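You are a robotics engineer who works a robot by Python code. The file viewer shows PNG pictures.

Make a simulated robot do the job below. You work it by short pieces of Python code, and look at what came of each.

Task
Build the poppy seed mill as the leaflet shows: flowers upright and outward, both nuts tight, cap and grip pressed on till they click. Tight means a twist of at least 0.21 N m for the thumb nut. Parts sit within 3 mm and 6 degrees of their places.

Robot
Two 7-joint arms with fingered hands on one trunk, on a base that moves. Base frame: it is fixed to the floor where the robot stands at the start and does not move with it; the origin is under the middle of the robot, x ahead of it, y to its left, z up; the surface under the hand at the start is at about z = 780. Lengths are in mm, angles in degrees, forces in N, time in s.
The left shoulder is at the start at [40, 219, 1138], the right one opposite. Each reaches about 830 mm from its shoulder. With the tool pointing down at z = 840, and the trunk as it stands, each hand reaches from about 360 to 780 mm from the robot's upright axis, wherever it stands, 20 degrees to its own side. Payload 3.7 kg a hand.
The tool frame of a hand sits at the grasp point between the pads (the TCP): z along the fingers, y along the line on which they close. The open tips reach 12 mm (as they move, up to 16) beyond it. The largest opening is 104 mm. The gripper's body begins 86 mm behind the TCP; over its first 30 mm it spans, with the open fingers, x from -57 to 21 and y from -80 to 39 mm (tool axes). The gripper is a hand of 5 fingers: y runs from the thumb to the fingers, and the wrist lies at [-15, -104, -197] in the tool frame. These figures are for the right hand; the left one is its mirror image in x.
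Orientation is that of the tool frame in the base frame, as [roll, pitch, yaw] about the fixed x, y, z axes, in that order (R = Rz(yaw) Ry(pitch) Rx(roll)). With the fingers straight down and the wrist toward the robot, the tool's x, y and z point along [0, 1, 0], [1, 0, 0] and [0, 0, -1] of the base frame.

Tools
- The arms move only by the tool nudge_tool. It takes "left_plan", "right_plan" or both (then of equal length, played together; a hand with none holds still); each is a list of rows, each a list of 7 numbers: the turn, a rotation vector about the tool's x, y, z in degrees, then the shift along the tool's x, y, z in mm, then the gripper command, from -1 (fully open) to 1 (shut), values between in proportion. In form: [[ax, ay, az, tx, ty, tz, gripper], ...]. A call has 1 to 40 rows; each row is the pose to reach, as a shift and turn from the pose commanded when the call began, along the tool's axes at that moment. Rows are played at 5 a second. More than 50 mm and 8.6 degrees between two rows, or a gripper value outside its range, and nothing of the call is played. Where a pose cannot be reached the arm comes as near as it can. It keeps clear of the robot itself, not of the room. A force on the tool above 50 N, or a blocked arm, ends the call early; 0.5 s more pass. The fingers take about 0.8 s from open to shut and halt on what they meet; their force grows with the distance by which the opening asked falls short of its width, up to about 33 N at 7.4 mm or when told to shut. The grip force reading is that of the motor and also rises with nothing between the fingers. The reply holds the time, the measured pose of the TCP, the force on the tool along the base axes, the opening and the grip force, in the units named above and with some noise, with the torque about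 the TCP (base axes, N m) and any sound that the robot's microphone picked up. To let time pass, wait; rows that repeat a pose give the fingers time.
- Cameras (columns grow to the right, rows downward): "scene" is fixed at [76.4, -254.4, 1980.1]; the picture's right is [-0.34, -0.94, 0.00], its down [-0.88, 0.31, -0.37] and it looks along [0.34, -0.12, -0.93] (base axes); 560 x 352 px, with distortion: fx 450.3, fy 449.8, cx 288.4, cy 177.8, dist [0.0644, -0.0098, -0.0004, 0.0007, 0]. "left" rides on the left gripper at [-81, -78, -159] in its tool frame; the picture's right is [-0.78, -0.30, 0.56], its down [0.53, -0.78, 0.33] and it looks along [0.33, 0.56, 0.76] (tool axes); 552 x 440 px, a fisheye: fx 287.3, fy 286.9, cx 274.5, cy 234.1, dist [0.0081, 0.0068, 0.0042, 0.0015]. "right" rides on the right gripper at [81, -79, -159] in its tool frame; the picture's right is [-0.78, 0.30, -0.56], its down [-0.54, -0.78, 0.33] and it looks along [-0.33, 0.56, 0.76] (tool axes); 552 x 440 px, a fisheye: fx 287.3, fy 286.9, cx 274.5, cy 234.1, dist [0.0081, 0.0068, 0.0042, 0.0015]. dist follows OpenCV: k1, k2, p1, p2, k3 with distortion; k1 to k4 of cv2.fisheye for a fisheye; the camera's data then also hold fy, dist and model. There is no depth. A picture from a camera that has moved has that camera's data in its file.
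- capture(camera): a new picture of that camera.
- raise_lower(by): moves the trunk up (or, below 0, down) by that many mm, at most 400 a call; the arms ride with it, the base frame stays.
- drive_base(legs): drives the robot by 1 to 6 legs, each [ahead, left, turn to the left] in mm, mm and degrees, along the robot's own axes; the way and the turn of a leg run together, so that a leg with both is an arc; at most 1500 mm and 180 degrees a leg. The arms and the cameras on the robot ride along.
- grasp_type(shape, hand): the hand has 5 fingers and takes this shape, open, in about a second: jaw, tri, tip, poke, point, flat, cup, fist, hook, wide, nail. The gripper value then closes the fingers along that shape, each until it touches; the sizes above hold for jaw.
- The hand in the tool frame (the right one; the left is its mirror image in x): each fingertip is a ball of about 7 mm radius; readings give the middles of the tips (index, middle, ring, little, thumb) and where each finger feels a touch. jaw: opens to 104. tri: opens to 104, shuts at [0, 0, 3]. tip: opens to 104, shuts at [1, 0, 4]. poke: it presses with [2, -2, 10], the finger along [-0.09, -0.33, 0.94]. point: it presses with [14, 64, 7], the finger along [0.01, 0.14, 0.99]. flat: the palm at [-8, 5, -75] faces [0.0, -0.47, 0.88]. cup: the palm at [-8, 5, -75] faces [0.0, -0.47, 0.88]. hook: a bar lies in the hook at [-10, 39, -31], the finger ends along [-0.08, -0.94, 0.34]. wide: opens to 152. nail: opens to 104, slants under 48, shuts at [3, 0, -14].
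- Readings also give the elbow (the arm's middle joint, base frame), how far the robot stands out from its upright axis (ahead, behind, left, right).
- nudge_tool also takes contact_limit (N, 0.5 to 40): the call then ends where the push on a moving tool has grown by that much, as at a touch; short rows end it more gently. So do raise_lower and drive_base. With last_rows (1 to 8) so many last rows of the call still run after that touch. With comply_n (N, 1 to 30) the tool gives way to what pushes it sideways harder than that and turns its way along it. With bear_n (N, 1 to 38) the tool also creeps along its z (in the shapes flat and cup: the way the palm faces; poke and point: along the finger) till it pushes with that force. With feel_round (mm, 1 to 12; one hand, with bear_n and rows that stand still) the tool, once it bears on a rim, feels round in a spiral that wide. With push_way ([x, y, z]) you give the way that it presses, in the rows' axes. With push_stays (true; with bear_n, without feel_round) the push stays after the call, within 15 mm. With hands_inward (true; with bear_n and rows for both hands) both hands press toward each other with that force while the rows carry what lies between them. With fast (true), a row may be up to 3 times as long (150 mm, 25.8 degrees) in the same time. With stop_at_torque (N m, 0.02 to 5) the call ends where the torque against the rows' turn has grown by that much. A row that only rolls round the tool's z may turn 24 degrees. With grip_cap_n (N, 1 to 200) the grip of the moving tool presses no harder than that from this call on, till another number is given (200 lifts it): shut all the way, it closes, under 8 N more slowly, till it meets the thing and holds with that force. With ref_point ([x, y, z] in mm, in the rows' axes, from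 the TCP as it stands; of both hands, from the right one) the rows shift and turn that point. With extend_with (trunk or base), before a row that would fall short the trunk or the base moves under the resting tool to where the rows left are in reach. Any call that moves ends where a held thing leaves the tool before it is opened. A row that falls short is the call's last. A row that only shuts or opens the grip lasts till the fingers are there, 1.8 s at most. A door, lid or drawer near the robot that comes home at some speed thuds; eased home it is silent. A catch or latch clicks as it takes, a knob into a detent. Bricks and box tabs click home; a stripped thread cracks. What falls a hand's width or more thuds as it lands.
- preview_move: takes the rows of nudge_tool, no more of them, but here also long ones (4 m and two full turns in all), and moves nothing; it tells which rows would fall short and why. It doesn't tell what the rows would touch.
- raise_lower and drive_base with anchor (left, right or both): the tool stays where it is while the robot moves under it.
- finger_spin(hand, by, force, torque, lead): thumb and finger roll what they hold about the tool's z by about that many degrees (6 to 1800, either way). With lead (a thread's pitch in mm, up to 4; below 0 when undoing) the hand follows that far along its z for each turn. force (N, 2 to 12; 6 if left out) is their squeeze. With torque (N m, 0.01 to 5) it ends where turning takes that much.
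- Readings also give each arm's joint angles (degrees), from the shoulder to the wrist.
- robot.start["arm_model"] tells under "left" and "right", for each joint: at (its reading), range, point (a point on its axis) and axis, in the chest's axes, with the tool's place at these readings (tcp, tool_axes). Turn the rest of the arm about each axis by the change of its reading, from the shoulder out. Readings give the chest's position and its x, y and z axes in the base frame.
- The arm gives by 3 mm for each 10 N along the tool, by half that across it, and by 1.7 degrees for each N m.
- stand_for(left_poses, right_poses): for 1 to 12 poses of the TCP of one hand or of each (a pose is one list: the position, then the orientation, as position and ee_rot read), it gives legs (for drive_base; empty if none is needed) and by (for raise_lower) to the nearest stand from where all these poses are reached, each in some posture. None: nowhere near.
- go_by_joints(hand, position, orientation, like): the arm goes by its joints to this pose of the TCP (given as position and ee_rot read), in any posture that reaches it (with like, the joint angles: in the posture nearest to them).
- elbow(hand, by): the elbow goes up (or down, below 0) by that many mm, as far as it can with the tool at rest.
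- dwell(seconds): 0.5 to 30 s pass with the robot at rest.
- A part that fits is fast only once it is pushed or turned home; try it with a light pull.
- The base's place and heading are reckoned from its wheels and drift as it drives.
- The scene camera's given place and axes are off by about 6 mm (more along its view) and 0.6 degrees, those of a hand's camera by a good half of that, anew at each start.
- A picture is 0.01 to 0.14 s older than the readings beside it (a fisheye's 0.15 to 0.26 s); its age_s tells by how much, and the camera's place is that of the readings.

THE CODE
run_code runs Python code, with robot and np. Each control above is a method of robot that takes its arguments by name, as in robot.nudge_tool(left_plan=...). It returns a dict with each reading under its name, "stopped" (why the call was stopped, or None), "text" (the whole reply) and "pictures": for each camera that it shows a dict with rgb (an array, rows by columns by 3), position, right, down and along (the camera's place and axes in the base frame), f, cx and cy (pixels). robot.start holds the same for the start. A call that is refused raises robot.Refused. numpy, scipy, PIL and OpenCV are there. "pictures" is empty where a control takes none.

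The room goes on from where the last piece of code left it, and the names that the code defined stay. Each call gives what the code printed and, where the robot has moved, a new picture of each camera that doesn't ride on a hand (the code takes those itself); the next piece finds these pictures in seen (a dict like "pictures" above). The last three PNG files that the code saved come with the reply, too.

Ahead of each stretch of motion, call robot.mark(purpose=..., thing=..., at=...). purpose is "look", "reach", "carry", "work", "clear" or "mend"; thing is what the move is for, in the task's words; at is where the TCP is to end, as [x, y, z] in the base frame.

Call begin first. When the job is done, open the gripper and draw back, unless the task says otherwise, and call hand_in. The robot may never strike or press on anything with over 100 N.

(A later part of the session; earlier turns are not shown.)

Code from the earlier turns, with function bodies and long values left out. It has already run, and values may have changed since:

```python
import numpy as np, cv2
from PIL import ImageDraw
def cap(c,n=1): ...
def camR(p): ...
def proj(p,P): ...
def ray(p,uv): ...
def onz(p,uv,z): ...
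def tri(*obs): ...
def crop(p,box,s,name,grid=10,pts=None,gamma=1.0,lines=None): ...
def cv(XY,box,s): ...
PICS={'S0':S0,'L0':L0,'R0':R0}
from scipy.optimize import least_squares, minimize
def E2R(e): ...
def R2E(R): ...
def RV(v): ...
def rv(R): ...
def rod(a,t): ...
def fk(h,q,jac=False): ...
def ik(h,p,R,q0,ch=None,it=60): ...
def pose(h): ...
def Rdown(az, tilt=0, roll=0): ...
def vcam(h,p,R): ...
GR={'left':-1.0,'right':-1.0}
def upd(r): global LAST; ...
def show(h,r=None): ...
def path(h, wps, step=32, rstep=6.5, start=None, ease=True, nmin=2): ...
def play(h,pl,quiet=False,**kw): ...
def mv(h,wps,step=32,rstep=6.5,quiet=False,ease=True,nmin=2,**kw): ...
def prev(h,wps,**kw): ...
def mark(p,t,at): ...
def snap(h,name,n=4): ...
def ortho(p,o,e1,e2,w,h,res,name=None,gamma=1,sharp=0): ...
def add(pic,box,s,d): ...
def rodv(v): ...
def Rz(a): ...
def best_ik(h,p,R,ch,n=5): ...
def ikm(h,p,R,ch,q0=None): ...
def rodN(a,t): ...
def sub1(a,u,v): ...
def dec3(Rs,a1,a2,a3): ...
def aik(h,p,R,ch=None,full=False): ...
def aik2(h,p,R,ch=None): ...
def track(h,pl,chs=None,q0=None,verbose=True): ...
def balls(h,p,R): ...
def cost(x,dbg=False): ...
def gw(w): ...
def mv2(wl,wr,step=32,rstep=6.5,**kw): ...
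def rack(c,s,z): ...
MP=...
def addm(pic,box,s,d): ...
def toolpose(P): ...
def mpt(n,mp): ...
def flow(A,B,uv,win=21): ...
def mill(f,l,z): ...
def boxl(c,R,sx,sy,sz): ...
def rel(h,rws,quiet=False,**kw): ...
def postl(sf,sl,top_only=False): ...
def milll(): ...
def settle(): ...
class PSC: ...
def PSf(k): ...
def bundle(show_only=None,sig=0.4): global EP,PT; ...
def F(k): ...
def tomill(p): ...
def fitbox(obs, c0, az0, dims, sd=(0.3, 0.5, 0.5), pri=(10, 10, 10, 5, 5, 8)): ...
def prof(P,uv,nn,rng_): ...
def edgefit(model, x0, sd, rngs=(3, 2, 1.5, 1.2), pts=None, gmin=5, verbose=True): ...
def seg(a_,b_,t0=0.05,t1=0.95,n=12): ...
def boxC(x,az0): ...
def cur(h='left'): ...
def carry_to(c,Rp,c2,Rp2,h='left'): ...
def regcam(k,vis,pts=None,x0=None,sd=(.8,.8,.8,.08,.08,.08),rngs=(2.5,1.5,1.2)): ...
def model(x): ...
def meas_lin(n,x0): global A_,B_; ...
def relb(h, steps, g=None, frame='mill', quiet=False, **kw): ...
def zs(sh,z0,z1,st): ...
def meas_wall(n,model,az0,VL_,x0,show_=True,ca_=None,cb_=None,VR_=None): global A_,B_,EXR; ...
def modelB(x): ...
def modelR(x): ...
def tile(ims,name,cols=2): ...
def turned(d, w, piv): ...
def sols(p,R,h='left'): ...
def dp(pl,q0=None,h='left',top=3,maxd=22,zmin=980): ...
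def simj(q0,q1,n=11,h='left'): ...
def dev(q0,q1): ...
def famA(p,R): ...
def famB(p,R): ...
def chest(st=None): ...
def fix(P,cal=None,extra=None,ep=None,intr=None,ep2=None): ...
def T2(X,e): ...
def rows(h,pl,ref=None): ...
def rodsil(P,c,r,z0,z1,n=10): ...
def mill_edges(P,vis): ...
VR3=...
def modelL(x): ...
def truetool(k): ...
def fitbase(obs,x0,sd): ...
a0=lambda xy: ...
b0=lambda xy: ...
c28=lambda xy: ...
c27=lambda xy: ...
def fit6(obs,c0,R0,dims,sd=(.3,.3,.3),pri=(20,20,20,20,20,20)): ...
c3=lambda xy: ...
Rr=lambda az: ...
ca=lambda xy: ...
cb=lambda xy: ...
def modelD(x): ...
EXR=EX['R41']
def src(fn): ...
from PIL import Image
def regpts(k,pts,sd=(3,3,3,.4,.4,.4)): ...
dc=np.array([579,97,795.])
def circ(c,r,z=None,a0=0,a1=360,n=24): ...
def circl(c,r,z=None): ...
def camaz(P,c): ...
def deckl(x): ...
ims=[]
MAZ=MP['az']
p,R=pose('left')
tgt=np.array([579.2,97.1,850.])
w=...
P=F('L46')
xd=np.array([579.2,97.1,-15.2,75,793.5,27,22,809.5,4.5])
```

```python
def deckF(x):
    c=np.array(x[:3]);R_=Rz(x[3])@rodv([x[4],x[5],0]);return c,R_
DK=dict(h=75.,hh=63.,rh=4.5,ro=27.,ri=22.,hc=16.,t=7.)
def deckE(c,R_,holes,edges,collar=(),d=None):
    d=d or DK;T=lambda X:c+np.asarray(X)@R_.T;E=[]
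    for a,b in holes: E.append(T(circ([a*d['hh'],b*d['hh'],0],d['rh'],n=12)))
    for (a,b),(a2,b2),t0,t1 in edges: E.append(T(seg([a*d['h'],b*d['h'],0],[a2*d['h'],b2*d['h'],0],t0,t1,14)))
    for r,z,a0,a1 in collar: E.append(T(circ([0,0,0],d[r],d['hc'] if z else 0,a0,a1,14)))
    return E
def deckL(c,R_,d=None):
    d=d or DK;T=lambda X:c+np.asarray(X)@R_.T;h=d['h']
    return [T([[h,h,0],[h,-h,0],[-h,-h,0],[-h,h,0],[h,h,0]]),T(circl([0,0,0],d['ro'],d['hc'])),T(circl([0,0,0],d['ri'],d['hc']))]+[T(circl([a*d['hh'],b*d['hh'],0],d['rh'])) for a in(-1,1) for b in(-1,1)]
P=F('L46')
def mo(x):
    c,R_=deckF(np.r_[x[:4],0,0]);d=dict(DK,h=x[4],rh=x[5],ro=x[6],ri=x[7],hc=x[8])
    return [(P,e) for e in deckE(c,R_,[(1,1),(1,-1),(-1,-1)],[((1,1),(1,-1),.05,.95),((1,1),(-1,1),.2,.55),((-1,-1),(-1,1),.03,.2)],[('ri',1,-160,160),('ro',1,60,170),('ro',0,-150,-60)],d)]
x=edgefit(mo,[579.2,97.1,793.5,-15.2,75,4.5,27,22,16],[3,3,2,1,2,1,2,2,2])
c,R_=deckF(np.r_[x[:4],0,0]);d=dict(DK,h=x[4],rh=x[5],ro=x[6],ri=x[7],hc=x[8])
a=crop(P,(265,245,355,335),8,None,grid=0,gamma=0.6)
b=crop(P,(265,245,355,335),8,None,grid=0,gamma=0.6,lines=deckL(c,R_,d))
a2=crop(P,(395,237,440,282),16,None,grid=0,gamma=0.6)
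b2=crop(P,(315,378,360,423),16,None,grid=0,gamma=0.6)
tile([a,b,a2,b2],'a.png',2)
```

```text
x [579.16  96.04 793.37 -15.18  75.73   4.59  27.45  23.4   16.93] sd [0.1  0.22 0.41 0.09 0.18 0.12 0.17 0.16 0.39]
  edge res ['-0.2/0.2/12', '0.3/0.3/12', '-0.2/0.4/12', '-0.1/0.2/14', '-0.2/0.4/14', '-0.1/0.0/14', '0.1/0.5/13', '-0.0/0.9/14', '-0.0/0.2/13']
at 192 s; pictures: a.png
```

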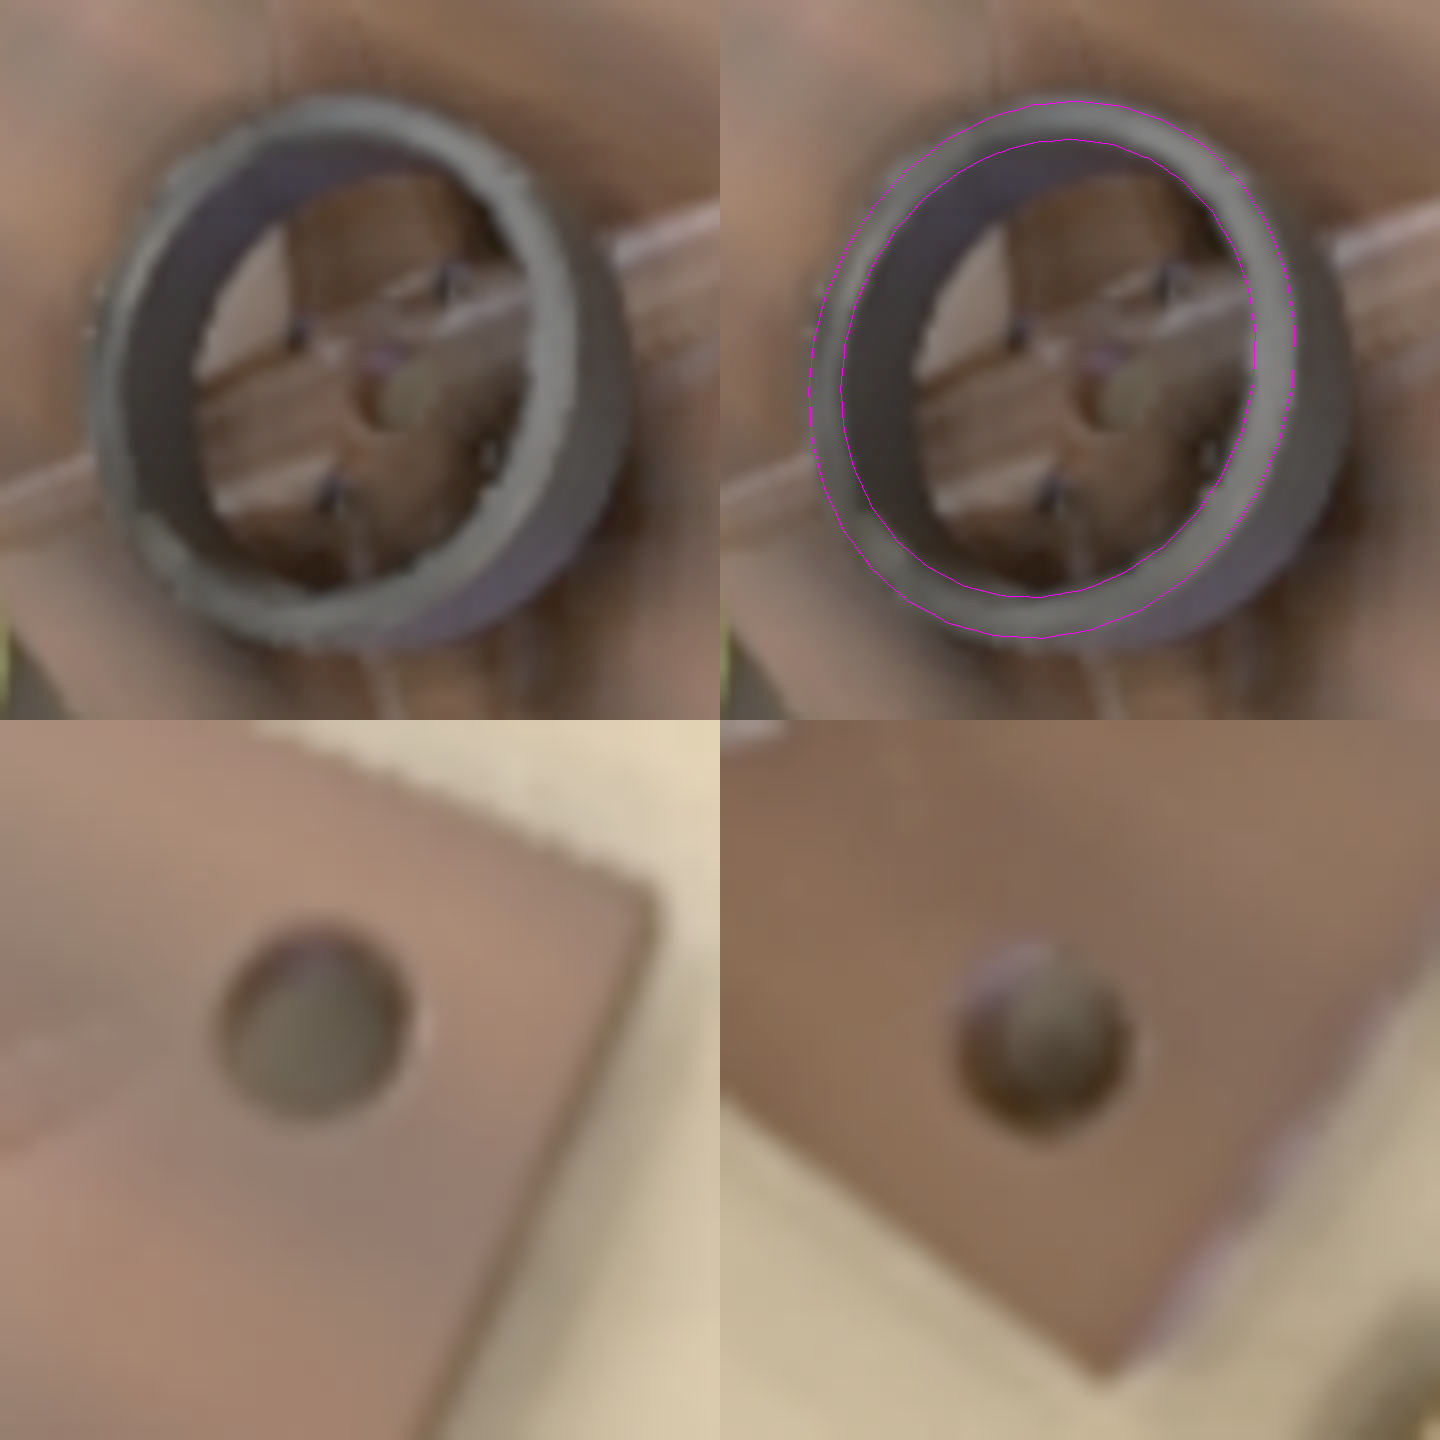

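```python
DK.update(h=75.7,rh=4.6,ro=27.5,ri=23.4,hc=16.9)
tgt=np.array([579.2,96.0,806.0])
mark('reach','deck (top plate with collar)',tgt)
mv('left',[(tgt+[0,0,18],Rdown(40),gw(72)),(tgt,Rdown(40),gw(70))],step=14)
print(LAST['left_fingertips'],LAST['left_touch'])
r=rel('left',[[0,0,0,0,0,0,1]],grip_cap_n=20)
print(LAST['left_fingertips'],LAST['left_touch'])
settle();show('left');snap('left','L47',6)
crop(F('L47'),(0,0,552,440),2,'a.png',grid=0,gamma=0.7,lines=deckL(c,R_))
```

```text
t 194.0 stop None | left [579.6, 97.3, 807.7] [179.7, 0.0, 130.1] F [-0.2, 0.0, -1.1] T [0.02, -0.02, 0.05] w 64.1 gf 0.1
    left joints allow a turn about the tool's z of : [190.0, -360.0]
Traceback (most recent call last):
  File "code105", line 5, in <module>
    print(LAST['left_fingertips'],LAST['left_touch'])
                                  ~~~~^^^^^^^^^^^^^^
KeyError: 'left_touch'
at 194 s; pictures: scene
```

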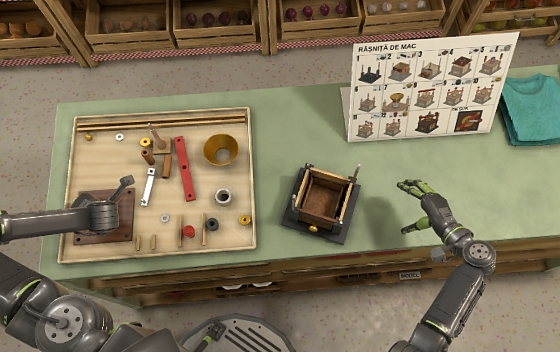

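```python
def tips(h='left'): print(LAST.get(h+'_fingertips'),LAST.get(h+'_touch'))
tips()
snap('left','L47',6);P=F('L47')
def fitdeck(P,x0,holes,edges,collar,sd=(3,3,3,1,1,1),rngs=(3,2,1.5,1.2),verbose=True):
    mo=lambda x:[(P,e) for e in deckE(*deckF(x),holes,edges,collar)]
    return edgefit(mo,x0,sd,rngs=rngs,verbose=verbose)
x=fitdeck(P,[579.2,96,793.4,-15.2,0,0],[(1,1),(1,-1),(-1,-1)],[((1,1),(1,-1),.05,.95),((-1,-1),(-1,1),.03,.15)],[('ri',1,-160,160)],sd=(3,3,3,1,.2,.2))
c,R_=deckF(x);p,R=pose('left');print('in tool',R.T@(c-p))
crop(P,(170,160,500,440),3,'a.png',grid=0,gamma=0.7,lines=deckL(c,R_))
```

```text
[[-8.3, 40.7, 3.4], [9.2, 38.9, 3.5], [25.3, -6.9, -56.3], [35.6, -7.7, -62.6], [-0.1, -36.9, 2.9]] None
x [579.62  96.97 791.89 -15.2   -0.07   0.  ] sd [0.1  0.14 0.19 0.08 0.14 0.17]
  edge res ['-0.3/0.1/12', '0.3/0.3/12', '-0.1/0.4/12', '-0.1/0.2/14', '0.0/0.1/14', '0.0/0.6/13']
in tool [-0.27 -0.28 15.81]
at 194 s; pictures: a.png
```

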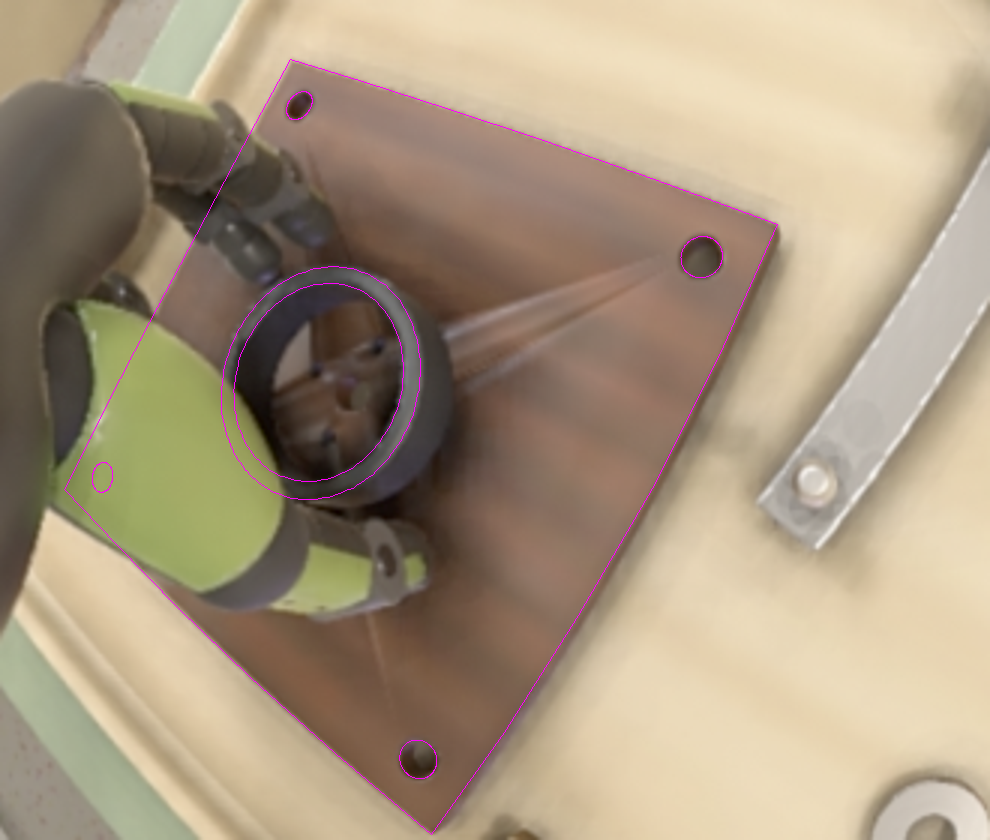

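```python
g=GR['left']
rel('left',[[0,0,0,0,0,3,g],[0,0,0,0,0,3,1]],grip_cap_n=20);tips()
mark('carry','deck (top plate with collar)',mill(0,0,1010))
rel('left',[[0,0,0,0,0,-4,1],[0,0,0,0,0,-12,1],[0,0,0,0,0,-25,1]]);tips()
settle();show('left');snap('left','L48',6);P=F('L48');p,R=pose('left')
x=fitdeck(P,[*(p+R@[-.3,-.3,12.8]),-15.2,0,0],[(1,1),(1,-1),(-1,-1)],[((1,1),(1,-1),.05,.95),((-1,-1),(-1,1),.03,.15)],[('ri',1,-160,160)],sd=(3,3,3,2,2,2),rngs=(5,3,2,1.5,1.2))
c,R_=deckF(x);print('in tool',R.T@(c-p))
crop(P,(170,160,500,440),3,'a.png',grid=0,gamma=0.7,lines=deckL(c,R_))
```

```text
t 195.1 stop None | left [580.3, 95.4, 804.6] [179.5, 0.1, 130.0] F [-0.7, 0.7, 6.2] T [-0.03, -0.03, 0.0] w 56.8 gf 0.0
    left_touch : [[-13.2, 34.3, 12.1], [12.6, 33.5, 11.6], None, None, [-3.6, -42.1, 11.4]]
    left joints allow a turn about the tool's z of : [30.0, -360.0]
[[-9.3, 33.4, 4.5], [9.3, 34.7, 3.5], [24.8, -6.9, -55.6], [37.1, -7.7, -62.0], [-0.2, -37.6, 3.2]] [[-13.2, 34.3, 12.1], [12.6, 33.5, 11.6], None, None, [-3.6, -42.1, 11.4]]
t 196.2 stop None | left [581.3, 96.0, 829.0] [179.8, 0.1, 130.0] F [0.0, 0.2, -2.0] T [0.0, 0.04, -0.02] w 45.1 gf 19.8
    left_touch : [[-7.7, 23.1, 3.7], [6.8, 24.5, 2.8], None, None, [-0.5, -30.4, 2.7]]
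    left joints allow a turn about the tool's z of : [190.0, -360.0]
[[-9.9, 27.6, 4.0], [9.3, 28.3, 2.9], [24.7, -7.1, -60.2], [35.6, -7.0, -66.1], [-0.9, -33.8, 2.9]] [[-7.7, 23.1, 3.7], [6.8, 24.5, 2.8], None, None, [-0.5, -30.4, 2.7]]
t 196.7 stop None | left [581.5, 95.9, 828.8] [179.8, 0.1, 130.0] F [-0.2, 0.1, -2.7] T [0.0, 0.01, 0.01] w 45.1 gf 19.8
    left_mean force : [0.06, -0.09, -1.92]
    left_touch : [[-7.6, 24.0, 3.8], [6.9, 24.1, 3.8], None, None, [0.3, -30.0, 2.6]]
    right_mean force : [-0.33, -0.09, -0.19]
x [579.81  96.17 810.26 -14.01   1.37   0.2 ] sd [0.12 0.13 0.33 0.13 0.38 0.36]
  edge res ['-0.3/0.6/5', '0.3/0.3/12', '0.1/0.3/12', '0.1/0.2/14', '0.2/0.2/14', '0.4/0.7/13']
in tool [ 1.33 -1.18 18.53]
at 197 s; pictures: scene, a.png
```

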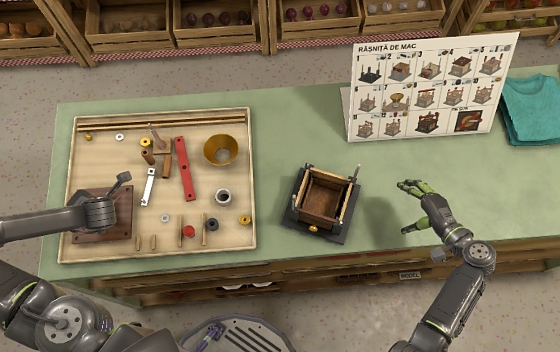

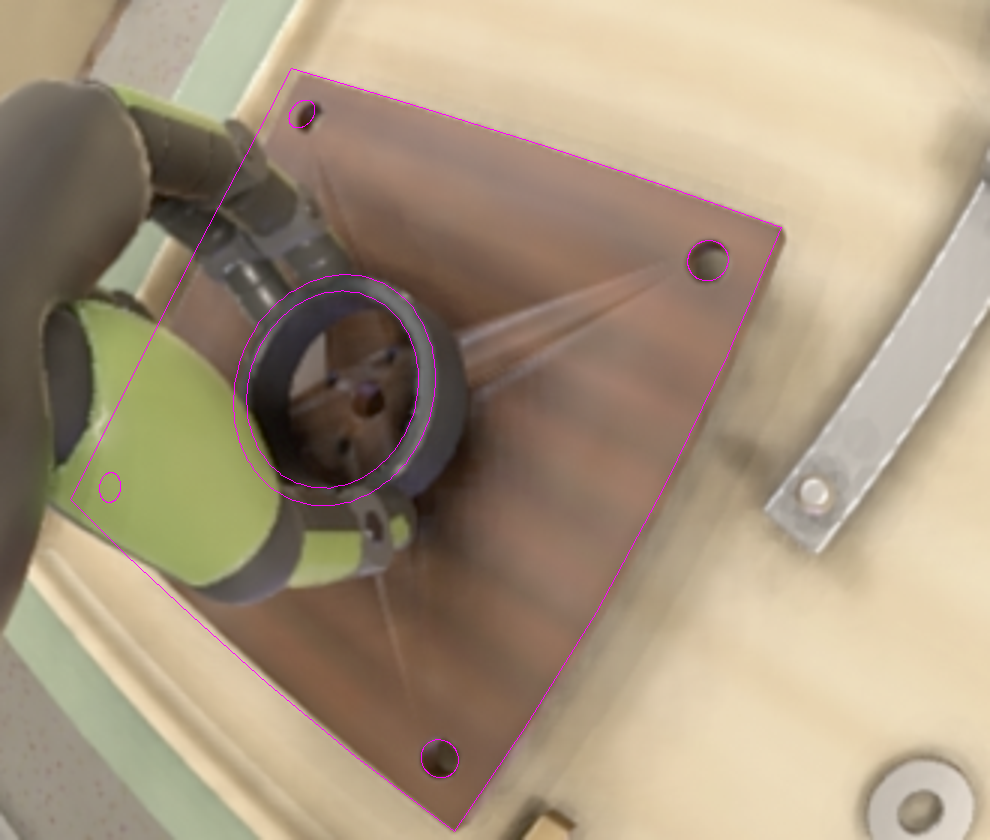

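```python
box=(170,160,500,440)
def holefit(P,obs,x0,sd=(5,5,5,3,3,3)):
    def res(x):
        c,R_=deckF(x);return np.r_[np.concatenate([(proj(P,c+R_@np.array(X,float))[0]-uv)/.4 for X,uv in obs]),(x-x0)/sd]
    s=least_squares(res,np.array(x0,float));print(s.x,(s.fun[:-6]*.4).round(1));return s.x
h=75.7
x=holefit(P,[((63,63,0),cv((307,115),box,3)),((63,-63,0),cv((708,261),box,3)),((-63,-63,0),cv((440,758),box,3)),((h,h,0),cv((298,71),box,3)),((h,-h,0),cv((783,227),box,3)),((-h,-h,0),cv((456,830),box,3))],x)
x=fitdeck(P,x,[(1,1),(1,-1),(-1,-1)],[((1,1),(1,-1),.05,.95),((-1,-1),(-1,1),.03,.15)],[('ri',1,-160,160)],sd=(3,3,3,2,2,2),rngs=(1.5,1.2,1.2))
c,R_=deckF(x);print('in tool',R.T@(c-p),'normal in tool',R.T@R_[:,2])
crop(P,(230,225,330,355),8,'a.png',grid=0,gamma=0.6,lines=deckL(c,R_))
```

```text
[579.94  96.1  808.61 -14.31   0.03  -0.78] [ 0.1  0.3  0.2 -0.1  0.2 -0.1 -0.1 -0.2 -0.2  0.1 -0.2  0.1]
x [579.78  96.03 808.28 -14.45  -0.86  -1.01] sd [0.13 0.13 0.22 0.11 0.27 0.38]
  edge res ['0.0/0.5/12', '0.2/0.2/12', '0.2/0.3/12', '0.0/0.2/14', '-0.0/0.0/14', '0.2/0.7/14']
in tool [ 1.25 -1.3  20.51] normal in tool [ 0.02  0.01 -1.  ]
at 197 s; pictures: a.png
```

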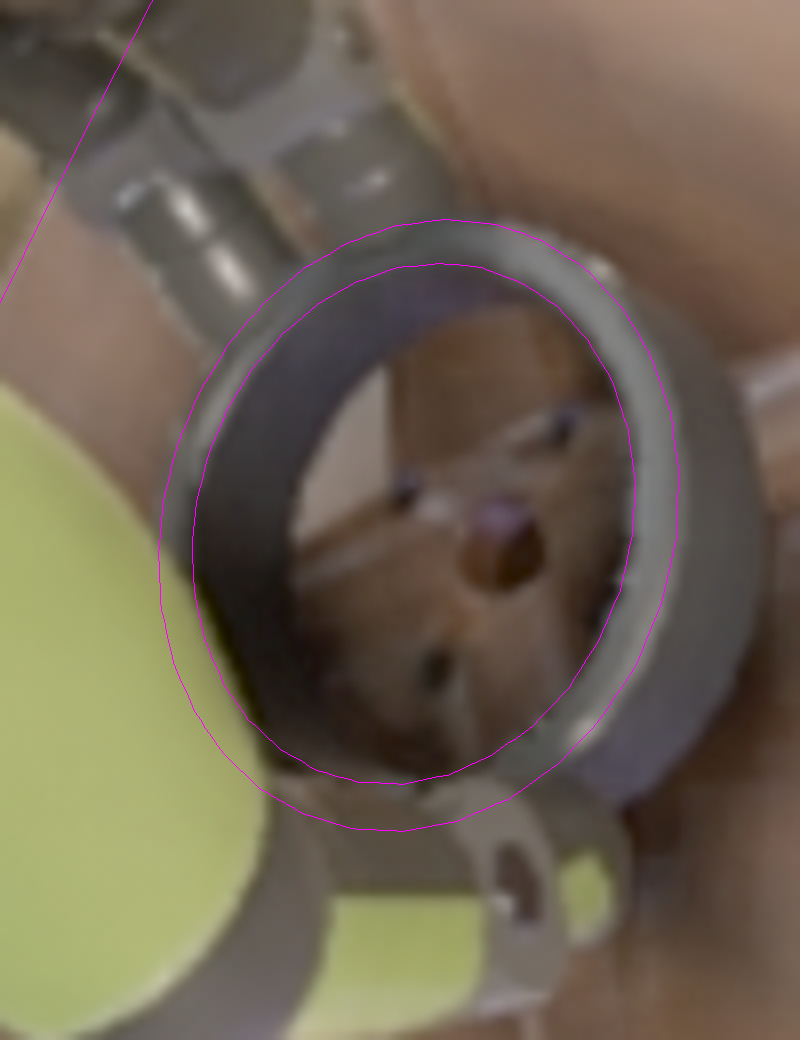

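```python
mark('mend','deck: grip the collar deeper',[580,96,806])
relb('left',[[0,0,-6],[0,0,-12],[0,0,-15],[0,0,-17]],contact_limit=4);tips()
rel('left',[[0,0,0,0,0,0,gw(66)]]);tips()
p,R=pose('left')
d=R.T@(np.array([580.2,96.0,806.3])-p);print(d)
rel('left',[[0,0,0,*(d/2),gw(66)],[0,0,0,*d,gw(66)]]);tips()
rel('left',[[0,0,0,0,0,0,1]],grip_cap_n=22);tips()
```

```text
t 197.8 stop None | left [580.8, 94.7, 812.4] [179.7, 0.1, 130.0] F [0.0, -0.8, 0.6] T [0.05, 0.03, 0.02] w 44.2 gf 19.9
    left_touch : [[-8.1, 23.7, 4.1], [6.7, 23.9, 2.5], None, None, [-0.7, -28.6, 2.5]]
    left joints allow a turn about the tool's z of : [190.0, -360.0]
[[-9.9, 27.6, 4.0], [9.3, 28.3, 2.9], [25.4, -5.3, -65.1], [37.0, -5.2, -70.8], [-0.9, -33.8, 2.9]] [[-8.1, 23.7, 4.1], [6.7, 23.9, 2.5], None, None, [-0.7, -28.6, 2.5]]
t 199.1 stop None | left [580.2, 96.8, 810.3] [179.8, 0.1, 130.0] F [-0.8, 0.2, -0.3] T [0.01, -0.03, -0.04] w 66.9 gf 0.2
    left_mean force : [-0.02, -0.12, 0.87]
    right_mean force : [-0.05, -0.04, -0.17]
    left joints allow a turn about the tool's z of : [190.0, -360.0]
[[-8.4, 39.7, 4.0], [8.8, 40.2, 3.4], [24.7, -7.2, -57.5], [37.1, -6.7, -63.1], [0.3, -42.0, 3.5]] None
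[-0.61 -0.53  4.  ]
t 199.9 stop None | left [579.4, 94.9, 806.0] [179.7, 0.1, 130.0] F [0.3, -0.5, 0.5] T [0.03, 0.02, 0.01] w 66.9 gf 0.0
    left joints allow a turn about the tool's z of : [190.0, -360.0]
[[-8.4, 39.7, 4.0], [8.8, 40.2, 3.4], [24.9, -6.3, -54.5], [37.0, -7.9, -61.8], [0.3, -42.0, 3.5]] None
t 201.4 stop None | left [579.2, 94.8, 806.0] [179.8, 0.1, 130.0] F [-0.6, 0.8, 0.0] T [0.0, 0.0, 0.0] w 44.6 gf 22.1
    left_mean force : [0.19, -0.07, 0.21]
    left_touch : [[-8.7, 24.6, 3.6], [6.6, 24.8, 4.1], None, None, [-0.6, -28.3, 3.4]]
    right_mean force : [-0.03, 0.2, -0.03]
    left joints allow a turn about the tool's z of : [190.0, -360.0]
[[-8.8, 29.3, 4.6], [8.5, 28.2, 4.1], [25.0, -6.8, -59.8], [36.6, -8.1, -65.7], [0.0, -33.1, 2.8]] [[-8.7, 24.6, 3.6], [6.6, 24.8, 4.1], None, None, [-0.6, -28.3, 3.4]]
at 201 s; pictures: scene
```

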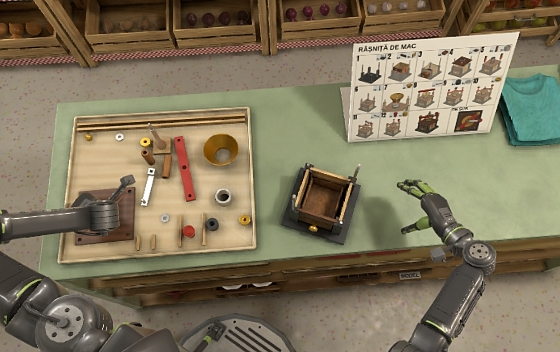

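```python
snap('left','L49',6);P=F('L49');p,R=pose('left')
DH=[(1,1),(1,-1),(-1,-1)];DE=[((1,1),(1,-1),.05,.95),((-1,-1),(-1,1),.03,.15)];DC=[('ri',1,-160,160)]
x=fitdeck(P,[*(p+R@[0.5,-1.3,13.8]),-14.8,0,0],DH,DE,DC,sd=(3,3,3,2,.3,.3),rngs=(4,3,2,1.5,1.2))
c,R_=deckF(x);print('in tool',R.T@(c-p),'normal in tool',R.T@R_[:,2])
crop(P,(170,160,500,440),3,'a.png',grid=0,gamma=0.7,lines=deckL(c,R_))
c2=mill(0,0,1000);R2=Rz(MAZ-90)
p2,Rt2=carry_to(c,R_,c2,R2);print(p2,R2E(Rt2),np.degrees(np.arctan2(Rt2[1,1],Rt2[0,1])))
w=[(p+[0,0,25],R,None),(np.array([590,40,900]),Rdown(30),None),(np.array([560,-160,975]),Rdown(-12),None),(np.array([470,-380,1018]),Rdown(-55),None),(p2,Rt2,None)]
prev('left',w)
for a in w: print(famA(a[0],a[1]))
```

```text
x [580.56  95.88 793.5  -14.16  -0.1    0.03] sd [0.1  0.13 0.19 0.09 0.17 0.2 ]
  edge res ['-0.2/0.2/12', '0.4/0.3/12', '0.3/0.3/12', '-0.1/0.2/14', '-0.0/0.1/14', '-0.1/0.3/12']
in tool [-0.03  1.69 12.51] normal in tool [-0.    0.01 -1.  ]
[ 409.19 -474.21 1012.5 ] [179.7    0.07  16.46] -73.53555027515351
26 every row is in reach
left fingertips at the last pose, as now bent (base frame): [[409.0, -503.0, 1011.0], [427.0, -498.0, 1011.0], [432.0, -458.0, 1075.0], [442.0, -454.0, 1081.0], [400.0, -441.0, 1012.0]]
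(16, [92.0, 101.0, -129.0, 128.0, -145.0, 86.0, -46.0])
(12, [106.0, 100.0, -126.0, 132.0, -138.0, 95.0, -61.0])
(15, [66.0, 72.0, -67.0, 129.0, -132.0, 97.0, -88.0])
(38, [95.0, 41.0, -92.0, 106.0, -120.0, 74.0, -113.0])
(43, [100.0, 25.0, -100.0, 89.0, -109.0, 58.0, -129.0])
at 201 s; pictures: scene, a.png
```

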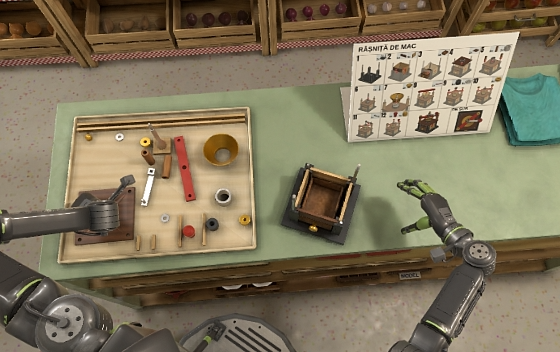

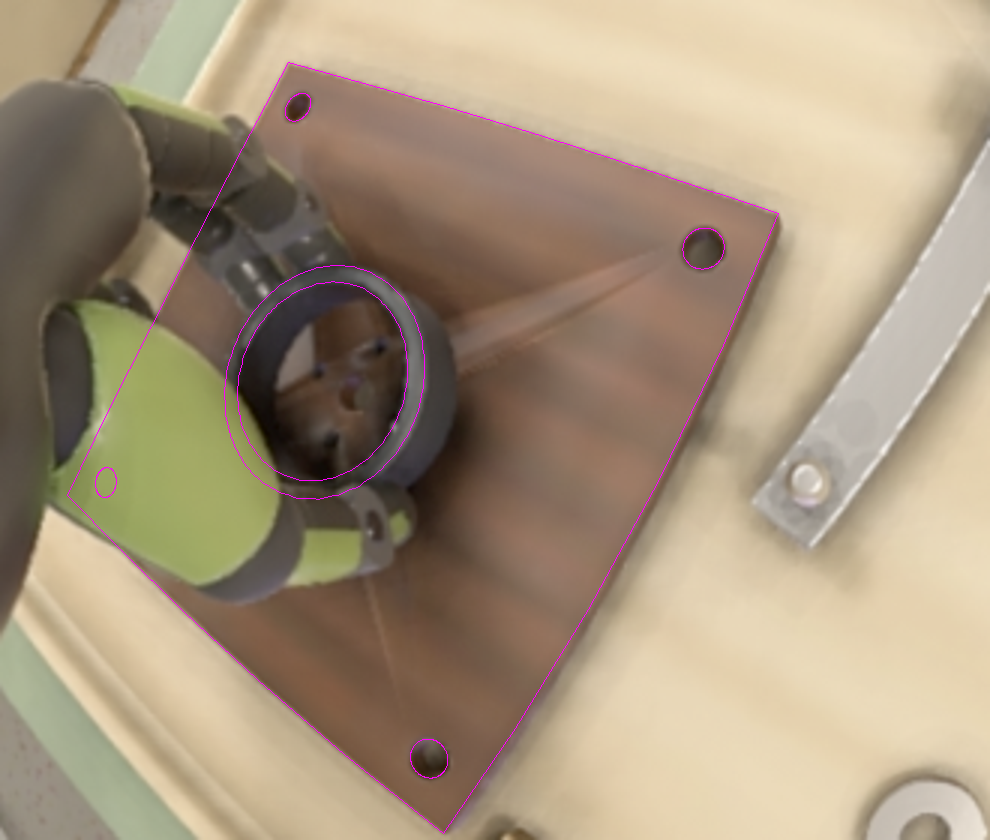

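```python
mark('carry','deck (top plate with collar)',p2)
mv('left',w,step=34);tips()
settle();show('left');snap('left','L50',6);snap('right','R50',6)
P=F('L50');p,R=pose('left')
Ci,Ri=np.array([-0.03,1.69,12.51]),None
crop(P,(0,0,552,440),2,'a.png',grid=0,gamma=0.7,lines=milll()+deckL(c2,R2))
crop(fix(PICS['R50'],extra=EXR),(0,40,260,360),4,'b.png',grid=0,gamma=0.7,lines=milll()+deckL(c2,R2))
```

```text
t 207.1 stop None | left [408.4, -473.4, 1014.4] [179.3, 0.1, 16.4] F [-0.5, 0.5, -2.5] T [-0.02, 0.02, -0.01] w 42.9 gf 22.1
    left_touch : [[-8.1, 24.8, 4.0], [8.0, 25.1, 4.2], None, None, [-0.4, -28.0, 3.0]]
    left joints allow a turn about the tool's z of : [20.0, -120.0]
[[-8.8, 29.3, 4.6], [10.0, 29.0, 3.7], [24.9, -4.4, -65.7], [37.3, -6.3, -70.8], [0.4, -33.0, 3.0]] [[-8.1, 24.8, 4.0], [8.0, 25.1, 4.2], None, None, [-0.4, -28.0, 3.0]]
t 207.6 stop None | left [407.8, -474.9, 1016.9] [179.3, 0.2, 16.4] F [-0.4, -0.5, -1.8] T [0.01, 0.01, 0.0] w 42.9 gf 21.8
    left_mean force : [0.29, -0.07, -1.63]
    left_touch : [[-7.6, 24.5, 3.9], [8.8, 25.6, 3.7], None, None, [1.0, -28.1, 2.5]]
    right_mean force : [0.11, 0.02, 0.12]
at 208 s; pictures: scene, a.png, b.png
```

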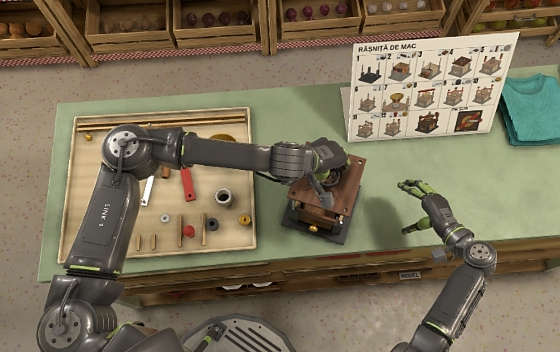

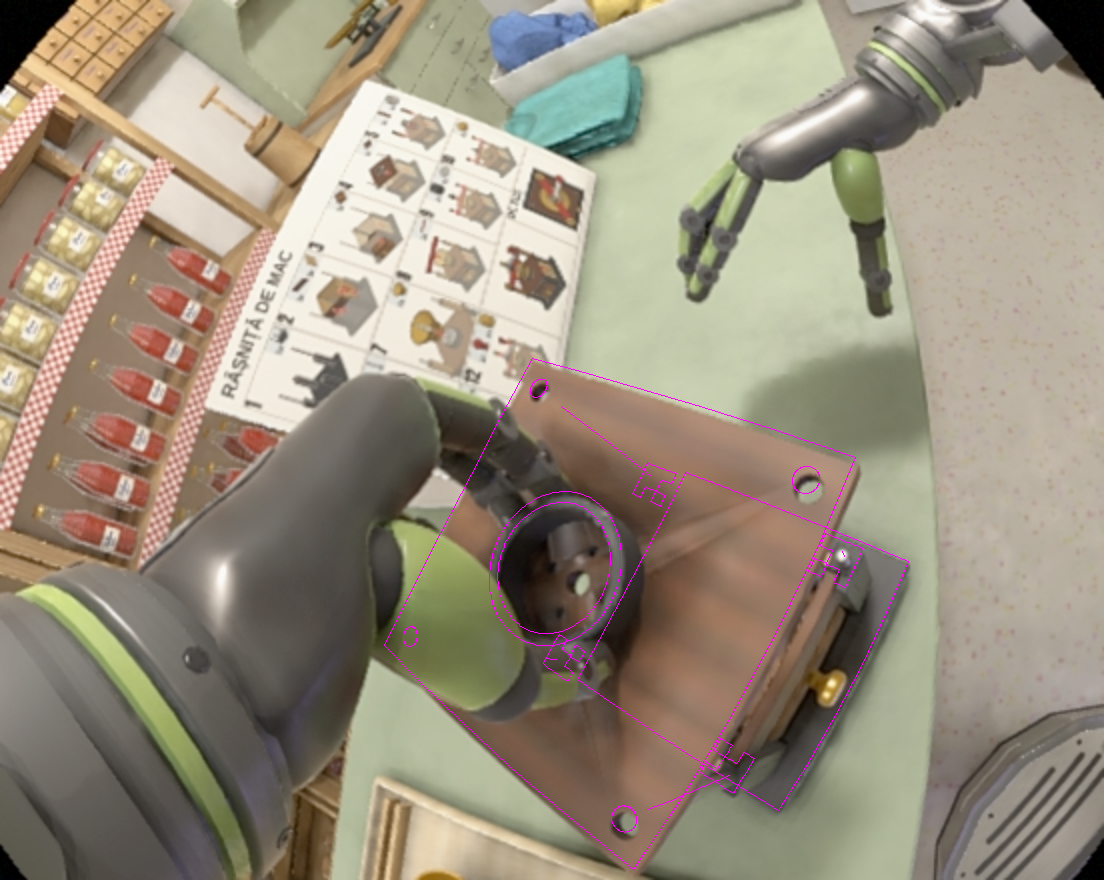

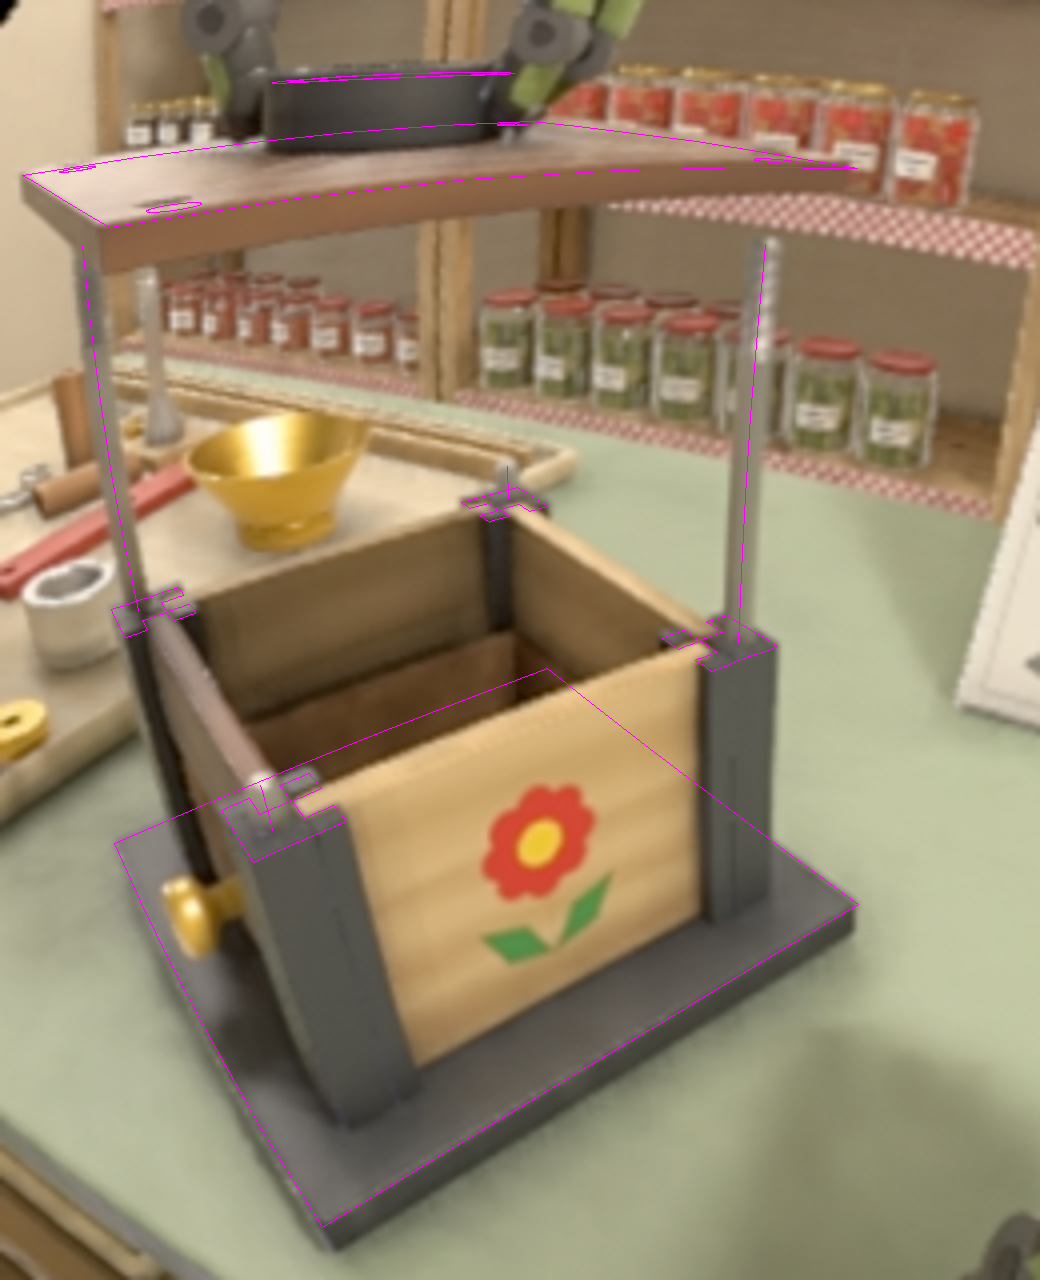

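```python
snap('scene','S50',6)
a=crop(PICS['S50'],(110,110,260,260),5,None,grid=0)
b=crop(fix(PICS['R50'],extra=EXR),(0,100,75,200),8,None,grid=0,gamma=.8)
c_=crop(fix(PICS['R45'],extra=EXR),(0,100,75,200),8,None,grid=0,gamma=.8)
tile([a.resize((750,750)),b.resize((562,750)),c_.resize((562,750))],'a.png',3)
print(LAST['left_joint angles'],LAST['left_elbow'],LAST['chest position'])
pl=path('left',w,step=34,start=(np.array([579.2,94.8,806.0]),Rdown(40)))
for q in pl[:12]: print(q[0].round(),round(np.degrees(np.arctan2(q[1][1,1],q[1][0,1]))))
```

```text
[95.4, 26.4, -92.2, 90.8, -113.1, 63.5, -130.1] [506.9, -92.7, 1214.8] [34.3, -44.2, 1184.3]
[579.  95. 825.] 40
[580.  93. 842.] 39
[583.  83. 860.] 36
[586.  67. 878.] 34
[590.  48. 894.] 31
[590.  29. 907.] 27
[588.   6. 920.] 22
[585. -21. 932.] 16
[581. -51. 944.] 10
[575. -84. 954.] 3
[ 569. -118.  964.] -4
[ 562. -153.  973.] -10
at 208 s; pictures: none, as the robot has not moved
```

View /a.png

```text
The path /a.png does not exist. Please provide a valid path.
```

```python
im=Image.new('RGB',(750+562*2,750));im.paste(a.resize((750,750)),(0,0));im.paste(b.resize((562,750)),(750,0));im.paste(c_.resize((562,750)),(1312,0));im.save('cmp.png')
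```

```text
at 208 s; pictures: cmp.png
```

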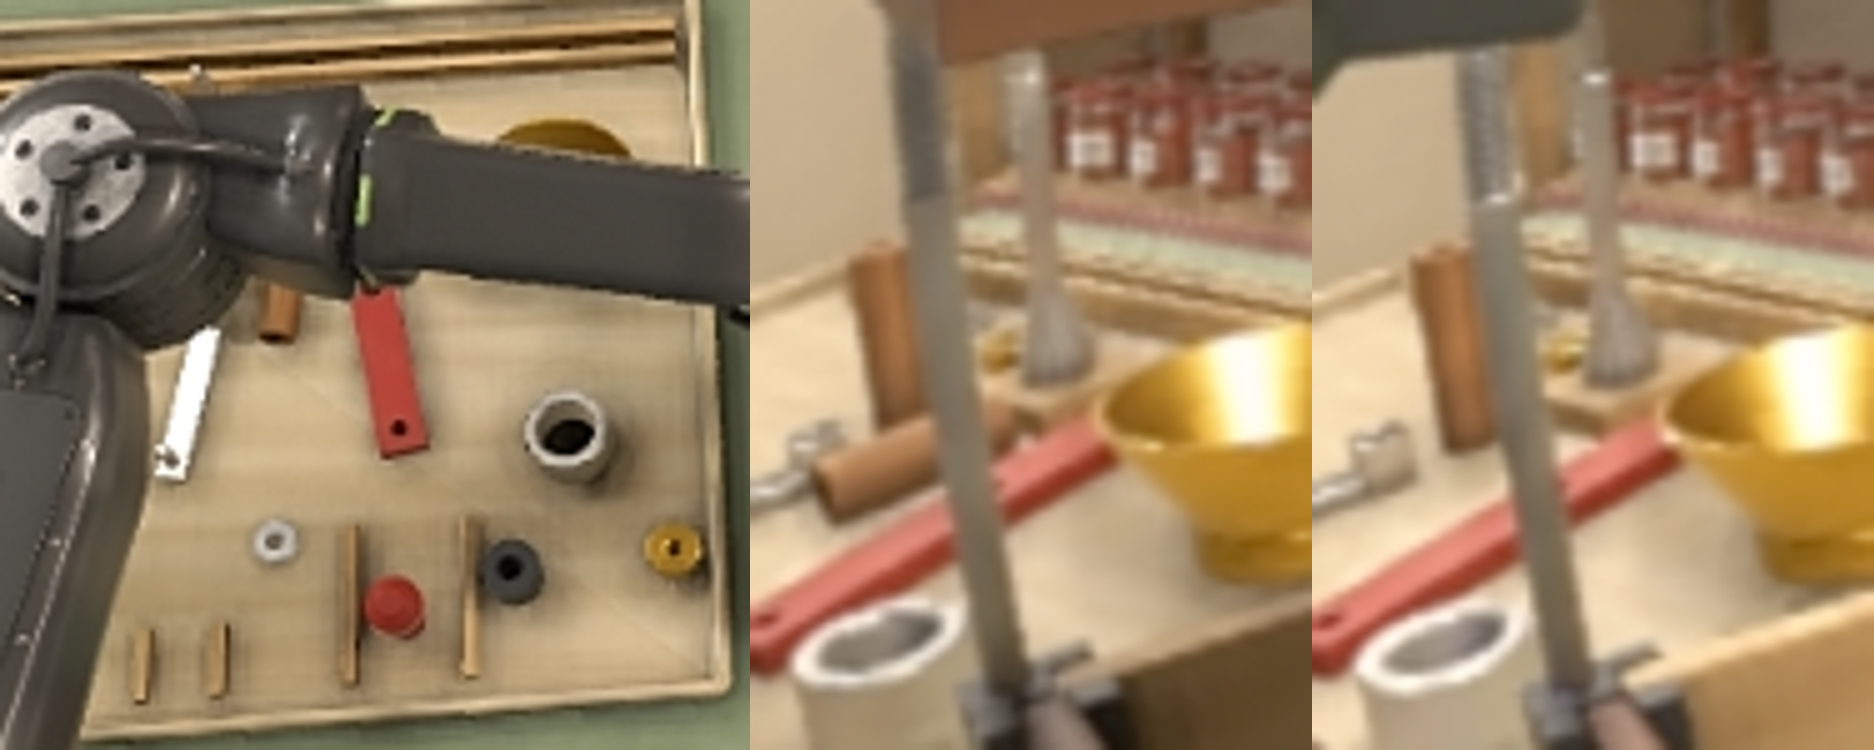

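```python
P=F('L50')
crop(P,(340,215,470,425),6,'a.png',grid=10,gamma=0.65)
PR=regcam('R50',VR3,x0=EXR,sd=(1.5,1.5,1.5,.12,.12,.12))
crop(PR,(0,55,230,135),7,'b.png',grid=10,gamma=0.7)
```

```text
x [-0.19  0.6   0.4   0.12  0.09  0.22] sd [0.38 0.62 0.53 0.09 0.08 0.08]
  edge res ['-0.2/0.1/12', '0.2/0.1/12', '-0.3/0.7/12', '0.2/0.2/12', '0.4/0.1/12', '-1.0/0.6/11', '-0.5/0.6/5', '-0.2/0.2/12', '0.0/0.8/10', '-0.1/0.1/10', '0.1/0.1/10', '0.3/0.4/10']
at 208 s; pictures: a.png, b.png
```

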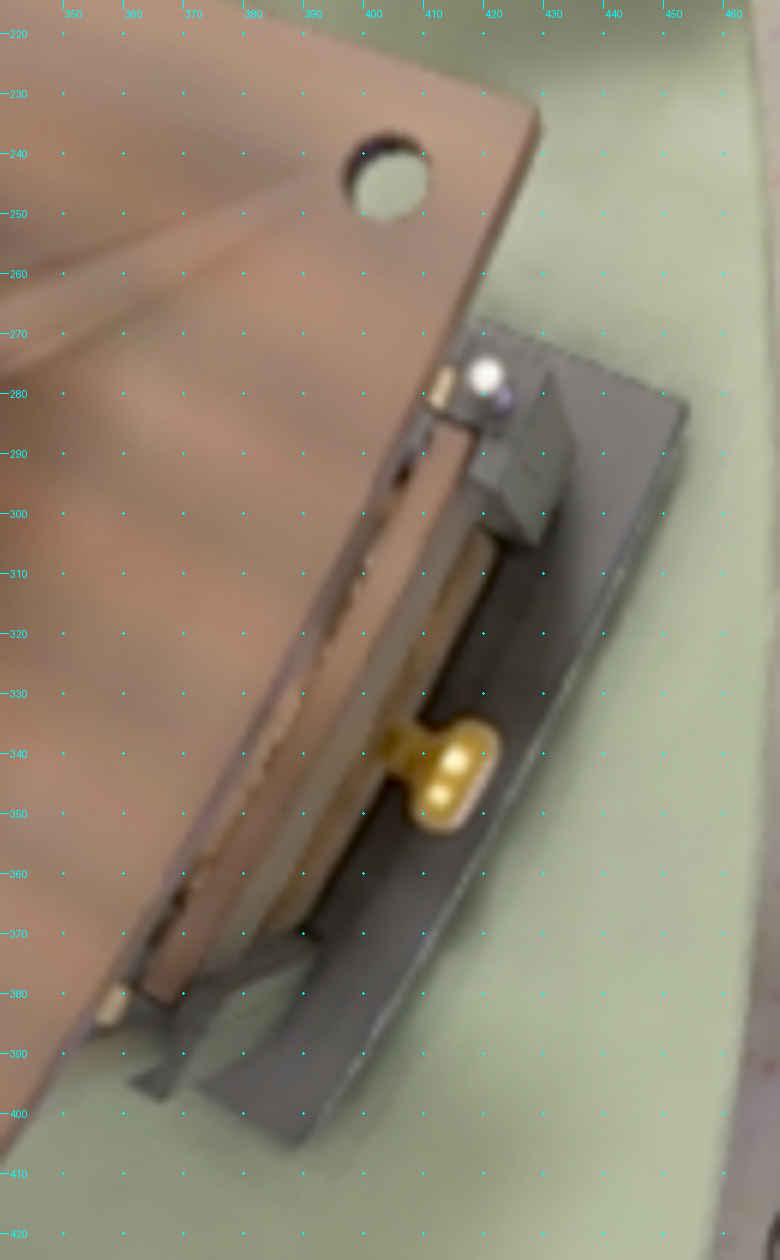

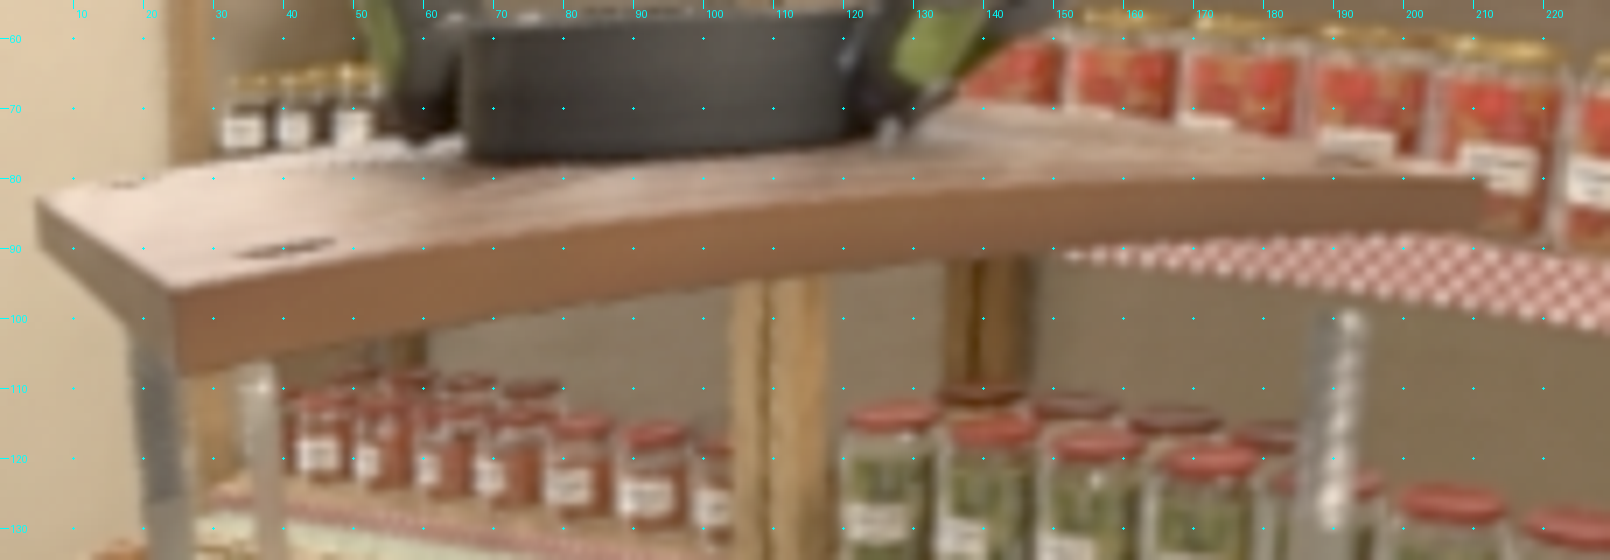

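```python
def rodprof(P,c,zs_,w=9):
    # centre offset (mm, sideways) and width of a rod seen in P at several heights
    v=np.array(c[:2])-P['position'][:2];t=np.array([-v[1],v[0],0])/np.linalg.norm(v);out=[]
    im=ortho(P,np.r_[c[:2],zs_[1]]+t*w,-t,[0,0,-1],2*w,zs_[1]-zs_[0],0.125,gamma=.7)
    I=Image.fromarray(im);d=ImageDraw.Draw(I)
    for s in(-4,4):
        for y in range(0,I.height,40): d.line([((w+s)*8,y),((w+s)*8,y+8)],fill=(255,0,255))
    for z in (981,879.8):
        d.line([(0,(zs_[1]-z)*8),(20,(zs_[1]-z)*8)],fill=(0,255,255))
    return I
FL=mill(-63,63,0);BR=mill(63,-63,0)
ims=[]
for k in ['L45','R45','R50','R40','L41','L40','L31','L25']:
    Q=F(k)
    for cc in (FL,BR):
        I=rodprof(Q,cc,(875,990));ImageDraw.Draw(I).text((2,2),k+' %d'%camaz(Q,cc));ims.append(I)
tile(ims[:12],'a.png',12)
```

```text
at 208 s; pictures: a.png
```

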